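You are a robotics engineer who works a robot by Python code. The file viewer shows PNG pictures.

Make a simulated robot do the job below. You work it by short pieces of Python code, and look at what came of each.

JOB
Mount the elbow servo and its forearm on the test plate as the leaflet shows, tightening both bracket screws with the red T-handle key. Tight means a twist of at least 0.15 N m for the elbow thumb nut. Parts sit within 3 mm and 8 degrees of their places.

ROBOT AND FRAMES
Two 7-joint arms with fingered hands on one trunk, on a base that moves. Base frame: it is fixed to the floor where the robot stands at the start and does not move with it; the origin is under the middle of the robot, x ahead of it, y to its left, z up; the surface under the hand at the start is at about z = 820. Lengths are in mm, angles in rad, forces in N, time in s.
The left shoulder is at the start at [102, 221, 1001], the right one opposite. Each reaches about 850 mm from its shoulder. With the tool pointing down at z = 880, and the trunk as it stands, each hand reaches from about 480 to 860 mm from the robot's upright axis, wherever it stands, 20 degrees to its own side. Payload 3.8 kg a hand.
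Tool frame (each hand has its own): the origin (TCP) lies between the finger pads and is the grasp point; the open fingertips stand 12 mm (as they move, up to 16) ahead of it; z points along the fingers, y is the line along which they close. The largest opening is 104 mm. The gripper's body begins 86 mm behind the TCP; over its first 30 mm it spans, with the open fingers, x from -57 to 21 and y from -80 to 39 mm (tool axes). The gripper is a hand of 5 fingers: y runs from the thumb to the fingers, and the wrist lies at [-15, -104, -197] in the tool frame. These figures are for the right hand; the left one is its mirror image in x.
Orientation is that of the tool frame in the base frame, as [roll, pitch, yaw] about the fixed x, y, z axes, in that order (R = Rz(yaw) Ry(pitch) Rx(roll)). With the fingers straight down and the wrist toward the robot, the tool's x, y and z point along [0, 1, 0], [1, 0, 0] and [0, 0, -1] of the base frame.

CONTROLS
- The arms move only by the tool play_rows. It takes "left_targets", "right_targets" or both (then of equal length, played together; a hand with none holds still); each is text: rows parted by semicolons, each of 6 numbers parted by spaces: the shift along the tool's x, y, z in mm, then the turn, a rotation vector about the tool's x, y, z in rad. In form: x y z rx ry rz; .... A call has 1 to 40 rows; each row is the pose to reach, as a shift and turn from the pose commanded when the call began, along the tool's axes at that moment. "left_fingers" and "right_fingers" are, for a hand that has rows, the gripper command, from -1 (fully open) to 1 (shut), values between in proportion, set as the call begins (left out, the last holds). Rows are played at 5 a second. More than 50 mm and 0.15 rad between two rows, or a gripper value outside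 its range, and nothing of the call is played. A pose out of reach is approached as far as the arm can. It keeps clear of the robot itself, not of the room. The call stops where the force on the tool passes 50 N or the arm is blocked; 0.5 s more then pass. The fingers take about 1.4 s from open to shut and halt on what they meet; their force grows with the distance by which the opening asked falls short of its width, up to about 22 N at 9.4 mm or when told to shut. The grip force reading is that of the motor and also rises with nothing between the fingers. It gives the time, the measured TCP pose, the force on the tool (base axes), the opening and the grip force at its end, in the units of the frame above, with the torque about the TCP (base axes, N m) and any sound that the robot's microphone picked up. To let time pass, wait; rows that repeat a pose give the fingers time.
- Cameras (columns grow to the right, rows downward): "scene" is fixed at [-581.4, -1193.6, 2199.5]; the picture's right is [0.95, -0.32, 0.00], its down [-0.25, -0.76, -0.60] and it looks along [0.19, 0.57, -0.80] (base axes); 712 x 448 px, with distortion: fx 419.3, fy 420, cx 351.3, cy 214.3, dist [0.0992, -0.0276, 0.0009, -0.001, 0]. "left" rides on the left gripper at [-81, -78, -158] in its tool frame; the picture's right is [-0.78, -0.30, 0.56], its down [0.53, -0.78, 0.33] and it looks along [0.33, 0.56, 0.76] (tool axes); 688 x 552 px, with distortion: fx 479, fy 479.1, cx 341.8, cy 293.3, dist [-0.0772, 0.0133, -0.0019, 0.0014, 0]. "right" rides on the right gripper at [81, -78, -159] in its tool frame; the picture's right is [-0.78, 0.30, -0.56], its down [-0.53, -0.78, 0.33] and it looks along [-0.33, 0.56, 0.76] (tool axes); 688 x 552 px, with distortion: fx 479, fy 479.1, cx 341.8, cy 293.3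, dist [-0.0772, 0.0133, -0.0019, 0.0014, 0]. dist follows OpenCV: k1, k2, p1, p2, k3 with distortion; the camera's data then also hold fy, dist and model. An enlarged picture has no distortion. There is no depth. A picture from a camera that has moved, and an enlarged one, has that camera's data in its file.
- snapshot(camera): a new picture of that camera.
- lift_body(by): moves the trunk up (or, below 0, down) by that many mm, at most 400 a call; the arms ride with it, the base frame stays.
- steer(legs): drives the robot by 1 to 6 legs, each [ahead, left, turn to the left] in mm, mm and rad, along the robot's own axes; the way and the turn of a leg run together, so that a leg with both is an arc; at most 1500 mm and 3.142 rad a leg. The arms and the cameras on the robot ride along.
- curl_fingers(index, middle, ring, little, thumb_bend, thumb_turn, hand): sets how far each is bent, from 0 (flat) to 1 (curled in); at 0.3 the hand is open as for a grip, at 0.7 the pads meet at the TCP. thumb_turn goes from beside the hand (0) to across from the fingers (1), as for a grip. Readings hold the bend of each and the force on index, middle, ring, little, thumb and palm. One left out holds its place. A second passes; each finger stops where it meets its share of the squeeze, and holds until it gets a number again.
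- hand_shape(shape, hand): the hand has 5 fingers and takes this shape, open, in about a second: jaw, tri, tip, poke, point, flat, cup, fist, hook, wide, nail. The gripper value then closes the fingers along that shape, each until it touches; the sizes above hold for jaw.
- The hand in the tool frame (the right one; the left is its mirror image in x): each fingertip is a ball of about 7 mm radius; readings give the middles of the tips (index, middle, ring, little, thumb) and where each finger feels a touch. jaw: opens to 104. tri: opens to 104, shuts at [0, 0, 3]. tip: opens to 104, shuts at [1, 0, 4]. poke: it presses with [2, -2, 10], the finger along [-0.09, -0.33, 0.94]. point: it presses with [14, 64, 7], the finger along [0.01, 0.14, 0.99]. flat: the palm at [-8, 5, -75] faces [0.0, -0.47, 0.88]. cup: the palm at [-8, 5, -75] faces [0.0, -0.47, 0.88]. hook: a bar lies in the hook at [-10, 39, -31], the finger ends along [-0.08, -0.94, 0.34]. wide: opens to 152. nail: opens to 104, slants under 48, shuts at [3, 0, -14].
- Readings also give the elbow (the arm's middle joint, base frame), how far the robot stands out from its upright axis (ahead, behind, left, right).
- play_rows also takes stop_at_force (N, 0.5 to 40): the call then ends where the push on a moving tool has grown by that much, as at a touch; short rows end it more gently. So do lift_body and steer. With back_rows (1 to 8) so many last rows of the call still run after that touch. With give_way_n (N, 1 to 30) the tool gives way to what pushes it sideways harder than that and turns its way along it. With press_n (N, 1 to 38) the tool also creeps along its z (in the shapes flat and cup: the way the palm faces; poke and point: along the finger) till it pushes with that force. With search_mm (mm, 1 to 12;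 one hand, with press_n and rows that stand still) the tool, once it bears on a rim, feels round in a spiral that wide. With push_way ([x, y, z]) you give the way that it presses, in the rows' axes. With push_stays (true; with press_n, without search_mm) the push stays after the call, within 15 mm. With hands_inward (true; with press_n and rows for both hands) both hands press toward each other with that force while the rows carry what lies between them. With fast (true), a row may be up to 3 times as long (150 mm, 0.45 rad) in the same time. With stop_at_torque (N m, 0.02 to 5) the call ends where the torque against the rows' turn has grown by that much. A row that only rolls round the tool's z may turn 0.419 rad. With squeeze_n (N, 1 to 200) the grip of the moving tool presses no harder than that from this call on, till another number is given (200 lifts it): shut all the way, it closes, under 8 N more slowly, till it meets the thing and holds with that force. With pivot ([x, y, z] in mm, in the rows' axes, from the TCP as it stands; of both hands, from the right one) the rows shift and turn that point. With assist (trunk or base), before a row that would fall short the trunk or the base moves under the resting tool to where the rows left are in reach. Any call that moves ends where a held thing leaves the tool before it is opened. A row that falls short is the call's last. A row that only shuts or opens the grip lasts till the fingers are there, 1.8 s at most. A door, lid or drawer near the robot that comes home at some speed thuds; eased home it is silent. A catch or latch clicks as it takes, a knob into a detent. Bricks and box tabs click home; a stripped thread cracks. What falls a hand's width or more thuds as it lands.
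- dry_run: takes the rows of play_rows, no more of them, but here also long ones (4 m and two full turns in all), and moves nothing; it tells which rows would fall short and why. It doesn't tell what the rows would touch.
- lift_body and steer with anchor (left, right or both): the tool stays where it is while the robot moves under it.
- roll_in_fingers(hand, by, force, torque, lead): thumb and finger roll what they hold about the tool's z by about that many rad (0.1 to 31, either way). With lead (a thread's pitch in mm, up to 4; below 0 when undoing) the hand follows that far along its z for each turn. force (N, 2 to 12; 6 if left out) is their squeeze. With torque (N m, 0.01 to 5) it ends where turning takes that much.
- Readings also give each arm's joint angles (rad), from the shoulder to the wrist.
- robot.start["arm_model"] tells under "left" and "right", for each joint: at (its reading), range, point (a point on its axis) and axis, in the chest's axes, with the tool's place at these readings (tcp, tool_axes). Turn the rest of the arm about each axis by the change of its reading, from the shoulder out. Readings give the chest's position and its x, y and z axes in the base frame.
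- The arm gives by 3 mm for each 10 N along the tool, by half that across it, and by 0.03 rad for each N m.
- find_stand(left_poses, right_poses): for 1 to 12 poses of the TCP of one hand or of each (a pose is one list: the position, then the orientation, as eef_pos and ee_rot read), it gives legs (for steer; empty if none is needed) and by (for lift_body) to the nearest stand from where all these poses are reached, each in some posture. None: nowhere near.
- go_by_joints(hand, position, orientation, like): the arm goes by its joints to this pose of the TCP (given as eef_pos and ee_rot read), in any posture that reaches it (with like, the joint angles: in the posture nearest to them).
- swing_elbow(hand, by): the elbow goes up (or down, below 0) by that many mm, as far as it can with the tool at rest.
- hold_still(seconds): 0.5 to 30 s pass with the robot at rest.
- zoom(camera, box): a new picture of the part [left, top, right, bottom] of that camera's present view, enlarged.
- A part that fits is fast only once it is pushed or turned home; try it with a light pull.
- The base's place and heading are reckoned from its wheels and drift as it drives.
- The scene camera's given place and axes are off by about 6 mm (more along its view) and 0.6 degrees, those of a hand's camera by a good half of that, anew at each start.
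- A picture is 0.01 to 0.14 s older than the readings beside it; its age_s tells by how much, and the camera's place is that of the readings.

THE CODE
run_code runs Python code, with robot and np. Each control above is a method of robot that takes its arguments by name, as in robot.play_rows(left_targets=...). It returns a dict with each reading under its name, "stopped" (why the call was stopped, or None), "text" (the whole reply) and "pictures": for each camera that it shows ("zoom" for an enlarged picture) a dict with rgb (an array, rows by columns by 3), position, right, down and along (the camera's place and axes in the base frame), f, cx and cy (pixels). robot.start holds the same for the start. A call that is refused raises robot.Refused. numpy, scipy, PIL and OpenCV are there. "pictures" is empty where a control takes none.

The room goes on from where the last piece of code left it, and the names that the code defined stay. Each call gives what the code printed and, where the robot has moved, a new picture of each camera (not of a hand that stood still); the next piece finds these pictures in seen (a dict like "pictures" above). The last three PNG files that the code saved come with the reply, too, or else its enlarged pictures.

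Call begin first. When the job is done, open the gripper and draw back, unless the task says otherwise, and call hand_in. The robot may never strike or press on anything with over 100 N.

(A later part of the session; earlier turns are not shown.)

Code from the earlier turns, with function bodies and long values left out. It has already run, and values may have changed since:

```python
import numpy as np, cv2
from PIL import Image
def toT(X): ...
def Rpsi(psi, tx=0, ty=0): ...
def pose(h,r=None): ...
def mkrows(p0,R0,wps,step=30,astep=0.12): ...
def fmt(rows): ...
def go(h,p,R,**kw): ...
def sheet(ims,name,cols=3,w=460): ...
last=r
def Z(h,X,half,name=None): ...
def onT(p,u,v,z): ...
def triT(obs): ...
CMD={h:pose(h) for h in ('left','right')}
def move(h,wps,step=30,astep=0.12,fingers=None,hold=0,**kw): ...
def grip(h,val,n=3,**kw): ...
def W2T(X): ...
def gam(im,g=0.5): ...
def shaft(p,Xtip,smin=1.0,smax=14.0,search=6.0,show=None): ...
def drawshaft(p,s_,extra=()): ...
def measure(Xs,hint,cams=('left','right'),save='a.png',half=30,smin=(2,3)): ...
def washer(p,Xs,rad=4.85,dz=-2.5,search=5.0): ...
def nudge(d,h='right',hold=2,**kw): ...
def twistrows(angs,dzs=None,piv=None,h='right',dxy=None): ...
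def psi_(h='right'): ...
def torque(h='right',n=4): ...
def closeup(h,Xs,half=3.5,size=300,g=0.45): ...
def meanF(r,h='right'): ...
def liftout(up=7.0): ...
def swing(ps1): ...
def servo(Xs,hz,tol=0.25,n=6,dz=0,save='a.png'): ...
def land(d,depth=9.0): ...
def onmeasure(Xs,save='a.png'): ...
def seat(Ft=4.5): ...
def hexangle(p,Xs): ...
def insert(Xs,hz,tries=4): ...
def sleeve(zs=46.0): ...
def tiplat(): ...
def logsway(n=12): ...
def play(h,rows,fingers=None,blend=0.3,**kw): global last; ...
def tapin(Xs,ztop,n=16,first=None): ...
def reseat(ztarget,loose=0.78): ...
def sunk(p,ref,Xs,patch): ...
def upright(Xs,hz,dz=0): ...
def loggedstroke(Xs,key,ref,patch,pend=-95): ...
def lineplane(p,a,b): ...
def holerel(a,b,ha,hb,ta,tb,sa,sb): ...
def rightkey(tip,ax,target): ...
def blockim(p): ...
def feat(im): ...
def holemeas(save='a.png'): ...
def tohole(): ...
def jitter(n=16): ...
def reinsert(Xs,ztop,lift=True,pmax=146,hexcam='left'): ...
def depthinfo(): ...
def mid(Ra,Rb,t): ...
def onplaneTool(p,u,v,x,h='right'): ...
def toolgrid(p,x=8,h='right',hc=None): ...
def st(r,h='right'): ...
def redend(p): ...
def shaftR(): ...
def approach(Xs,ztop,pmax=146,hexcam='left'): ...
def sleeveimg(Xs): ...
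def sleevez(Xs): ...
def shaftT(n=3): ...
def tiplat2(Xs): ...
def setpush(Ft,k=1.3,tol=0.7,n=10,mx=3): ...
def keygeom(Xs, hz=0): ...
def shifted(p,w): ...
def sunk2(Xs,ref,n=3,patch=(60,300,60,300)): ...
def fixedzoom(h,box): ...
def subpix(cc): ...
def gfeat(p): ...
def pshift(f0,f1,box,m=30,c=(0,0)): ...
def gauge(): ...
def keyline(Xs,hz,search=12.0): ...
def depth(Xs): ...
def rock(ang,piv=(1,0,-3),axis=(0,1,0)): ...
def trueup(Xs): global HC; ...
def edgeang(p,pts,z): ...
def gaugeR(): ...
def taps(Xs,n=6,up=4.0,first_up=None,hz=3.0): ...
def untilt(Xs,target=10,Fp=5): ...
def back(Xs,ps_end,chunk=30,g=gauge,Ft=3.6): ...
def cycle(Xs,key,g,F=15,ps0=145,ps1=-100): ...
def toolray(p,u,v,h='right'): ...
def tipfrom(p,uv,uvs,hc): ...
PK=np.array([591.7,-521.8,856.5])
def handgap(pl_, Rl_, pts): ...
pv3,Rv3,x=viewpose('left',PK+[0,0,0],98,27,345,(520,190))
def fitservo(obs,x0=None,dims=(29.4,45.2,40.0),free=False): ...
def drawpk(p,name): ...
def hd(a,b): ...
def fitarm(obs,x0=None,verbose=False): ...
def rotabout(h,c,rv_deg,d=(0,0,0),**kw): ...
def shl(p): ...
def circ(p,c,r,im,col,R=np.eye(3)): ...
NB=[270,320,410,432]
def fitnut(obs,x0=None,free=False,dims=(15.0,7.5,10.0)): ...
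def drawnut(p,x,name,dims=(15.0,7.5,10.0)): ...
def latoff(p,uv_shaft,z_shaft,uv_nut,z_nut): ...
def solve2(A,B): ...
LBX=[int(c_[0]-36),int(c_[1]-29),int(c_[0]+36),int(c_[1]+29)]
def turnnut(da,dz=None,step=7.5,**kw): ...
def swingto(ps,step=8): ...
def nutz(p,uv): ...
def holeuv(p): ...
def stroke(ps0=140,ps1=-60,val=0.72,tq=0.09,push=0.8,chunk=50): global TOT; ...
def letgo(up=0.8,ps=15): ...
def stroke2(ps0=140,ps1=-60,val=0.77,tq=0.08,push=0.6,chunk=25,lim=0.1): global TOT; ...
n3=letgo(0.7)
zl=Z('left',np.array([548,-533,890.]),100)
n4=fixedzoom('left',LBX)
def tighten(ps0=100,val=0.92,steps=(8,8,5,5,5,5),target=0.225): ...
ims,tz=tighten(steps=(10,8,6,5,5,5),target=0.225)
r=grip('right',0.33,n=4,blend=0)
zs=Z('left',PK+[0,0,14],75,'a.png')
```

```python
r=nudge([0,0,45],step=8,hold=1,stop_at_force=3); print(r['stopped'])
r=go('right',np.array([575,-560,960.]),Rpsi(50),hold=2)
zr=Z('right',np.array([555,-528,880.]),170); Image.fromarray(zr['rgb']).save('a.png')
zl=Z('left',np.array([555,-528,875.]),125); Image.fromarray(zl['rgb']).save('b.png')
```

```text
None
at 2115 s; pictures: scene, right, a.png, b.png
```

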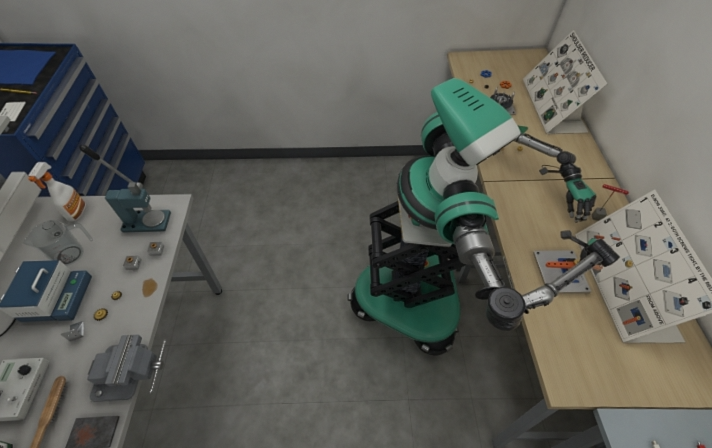

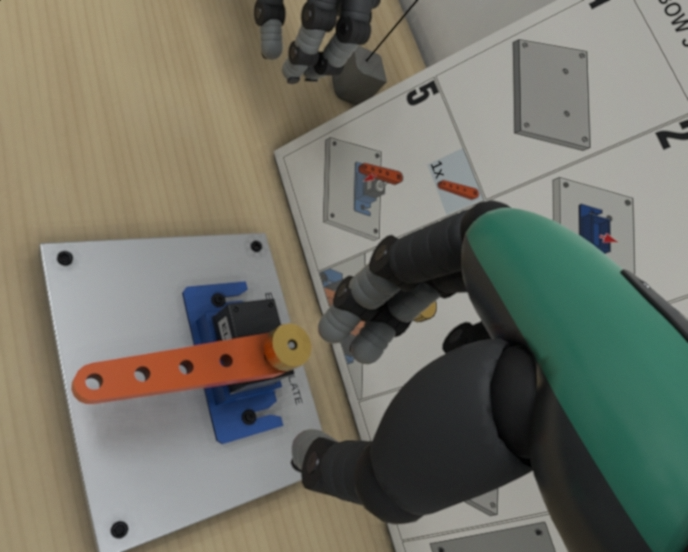

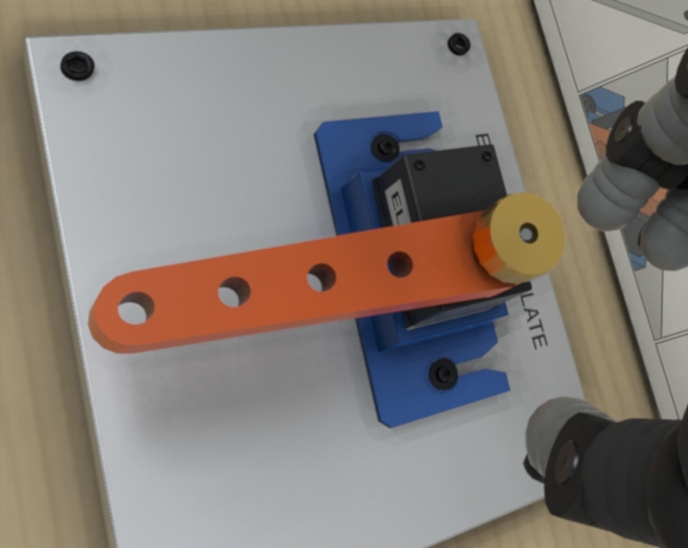

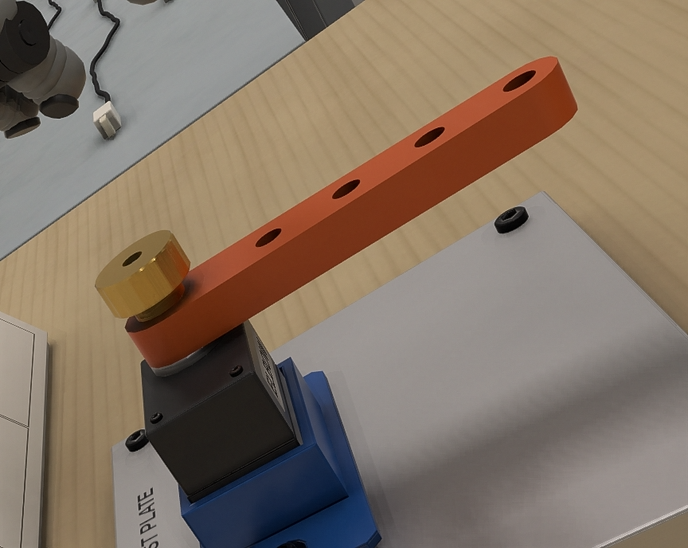

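```python
pr_=[(400,263),(321,277),(233,291),(135,308)]; pl_=[(268,237),(346,189),(429,136),(519,81)]
for a,b in zip(pr_,pl_): print(triT([(zr,*a),(zl,*b)]))
hs=[onT(zr,*q,893.8) for q in pr_]; print('forearm',hd(hs[3],hs[0]),hs[0],hs[3])
print('nut',triT([(zr,528,232),(zl,131,259)]))
print('plate edge +v',hd(onT(zr,27,38,834),onT(zr,477,20,834)),' -u edge',hd(onT(zr,120,545,834),onT(zr,27,38,834)))
print('bracket front',hd(onT(zr,391,427,838),onT(zr,316,132,838)))
print('screws',onT(zr,385,146,839),onT(zr,444,373,839),hd(onT(zr,444,373,839),onT(zr,385,146,839)))
a,b=onT(zr,419,165,879.5),onT(zr,487,155,879.5); print('servo screws',a,b,hd(a,b))
a,b=onT(zr,407,154,878.2),onT(zr,417,327,878.2); print(a,b)
print(triT([(zr,419,165),(zl,236,371)]),triT([(zr,487,155),(zl,156,417)]))
```

```text
(array([ 561.73, -531.21,  893.17]), [0.46, 0.46])
(array([ 541.63, -530.88,  892.93]), [0.59, 0.59])
(array([ 521.5 , -530.29,  893.21]), [0.73, 0.73])
(array([ 501.52, -529.92,  892.97]), [0.75, 0.75])
forearm (-1.3, 60.34) [ 560.96 -531.3   893.8 ] [ 500.64 -529.95  893.8 ]
nut (array([ 591.82, -531.88,  907.84]), [0.55, 0.55])
plate edge +v (1.0, 143.81)  -u edge (91.2, 138.9)
bracket front (91.7, 94.01)
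screws [ 589.03 -483.65  839.  ] [ 590.55 -559.28  839.  ] (91.2, 75.65)
servo screws [ 579.45 -502.5   879.5 ] [ 601.68 -502.05  879.5 ] (1.2, 22.24)
[ 577.29 -498.48  878.2 ] [ 568.26 -546.68  878.2 ]
(array([ 580.53, -502.21,  878.56]), [0.56, 0.56]) (array([ 602.46, -501.86,  878.96]), [0.4, 0.4])
at 2115 s; pictures: none, as the robot has not moved
```

```python
wl=[(np.array([630,-281,935.]),Rv3),(np.array([610,-150,990.]),Rv3)]
r=move('left',wl,step=30,hold=1); print(pose('left')[0])
wr=[(np.array([560,-590,1010.]),Rpsi(30))]
print(robot.dry_run(right_targets=fmt(mkrows(*CMD['right'],wr,30,0.12)))['text'][:80])
r=move('right',wr,step=25,hold=1); print(pose('right')[0])
r=grip('right',-1,n=6); r=grip('left',-1,n=6)
print(last['left_grip_width'],last['right_grip_width'],last['left_force'],last['right_force'])
zr=Z('right',np.array([565,-525,870.]),130,'a.png')
zk=fixedzoom('scene',[470,110,712,350]) if False else robot.zoom(camera='scene',box=[470,130,712,330])['pictures']['zoom']
Image.fromarray(zk['rgb']).save('b.png')
z0=robot.start['pictures']['scene']['rgb']; z1=robot.snapshot(camera='scene')['pictures']['scene']['rgb']
sheet([z0,z1],'c.png',2,712)
```

```text
[ 610.33 -150.72  988.7 ]
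every row is in reach
right fingertips at the last pose, as now bent (base frame
[ 559.12 -591.6  1010.2 ]
97.6 96.7 [0.0, 0.4, -0.2] [-0.9, 0.4, -0.1]
at 2132 s; pictures: scene, right, left, a.png, b.png, c.png
```

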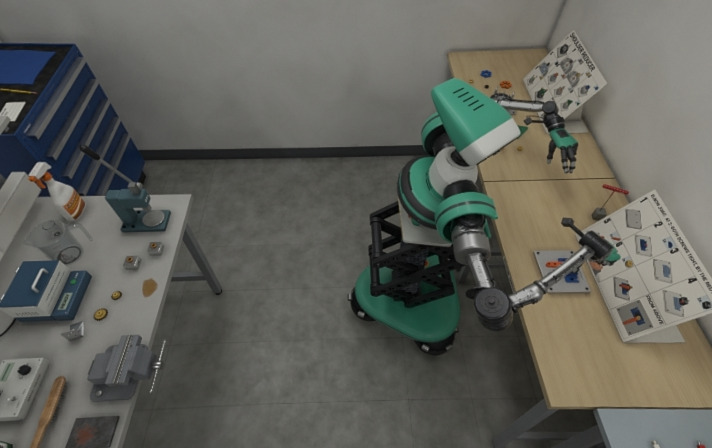

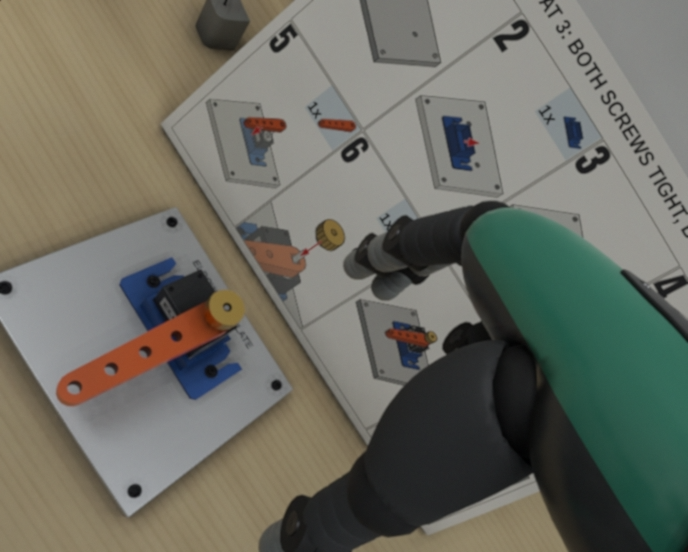

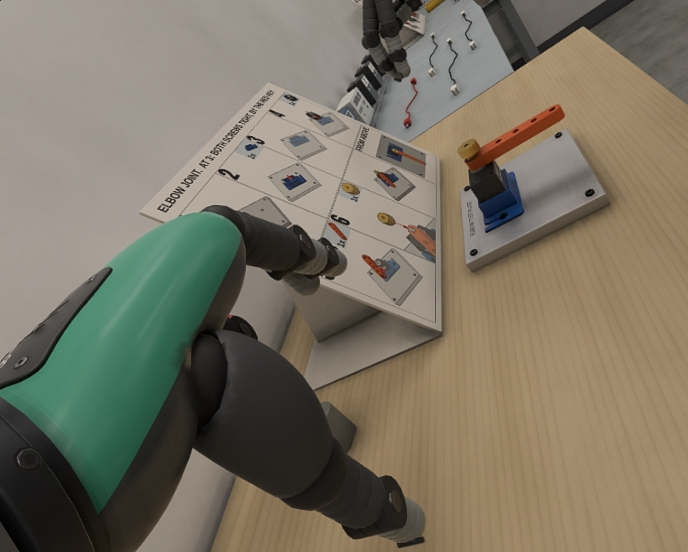

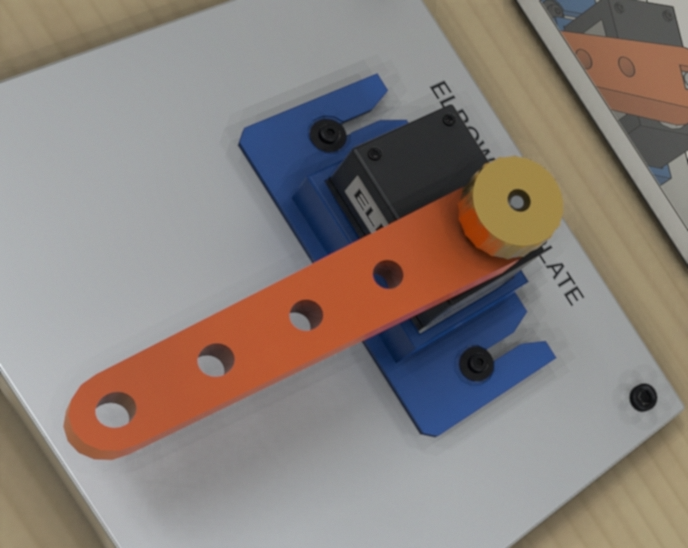

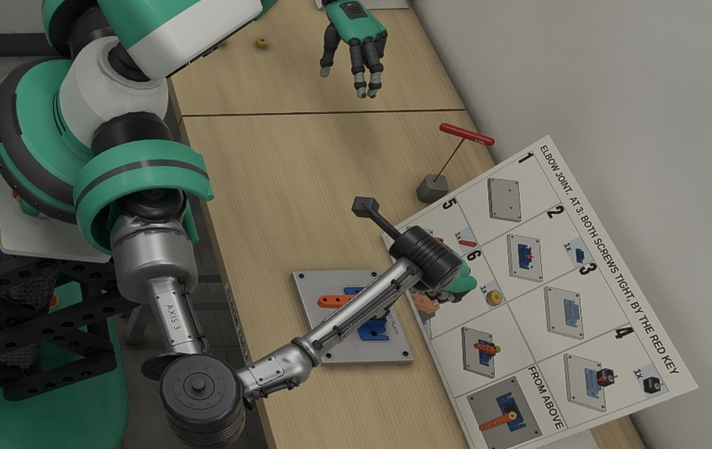

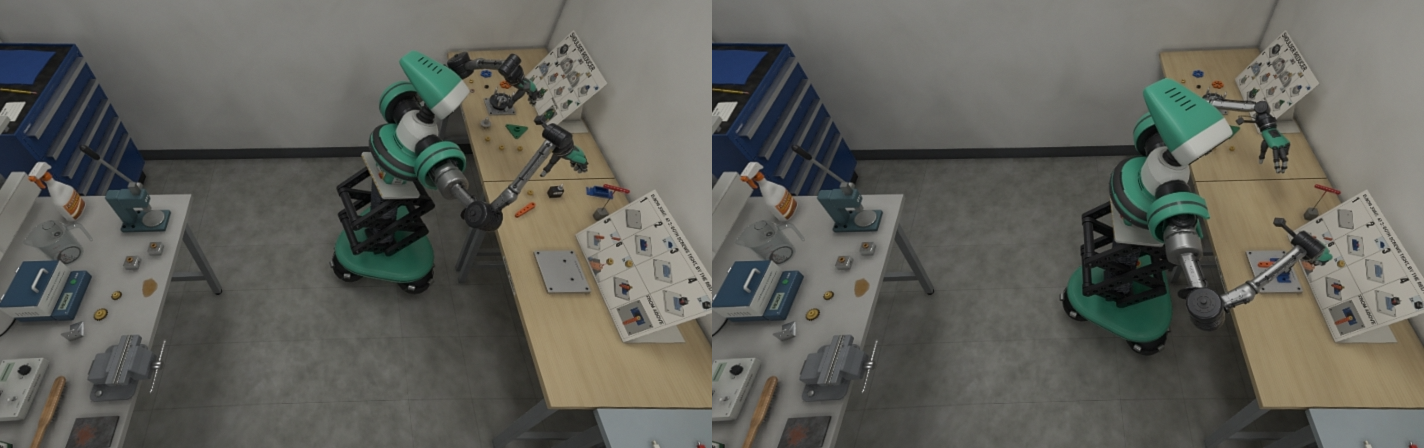

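Request:
hand_in()

```text
Handed in.
```

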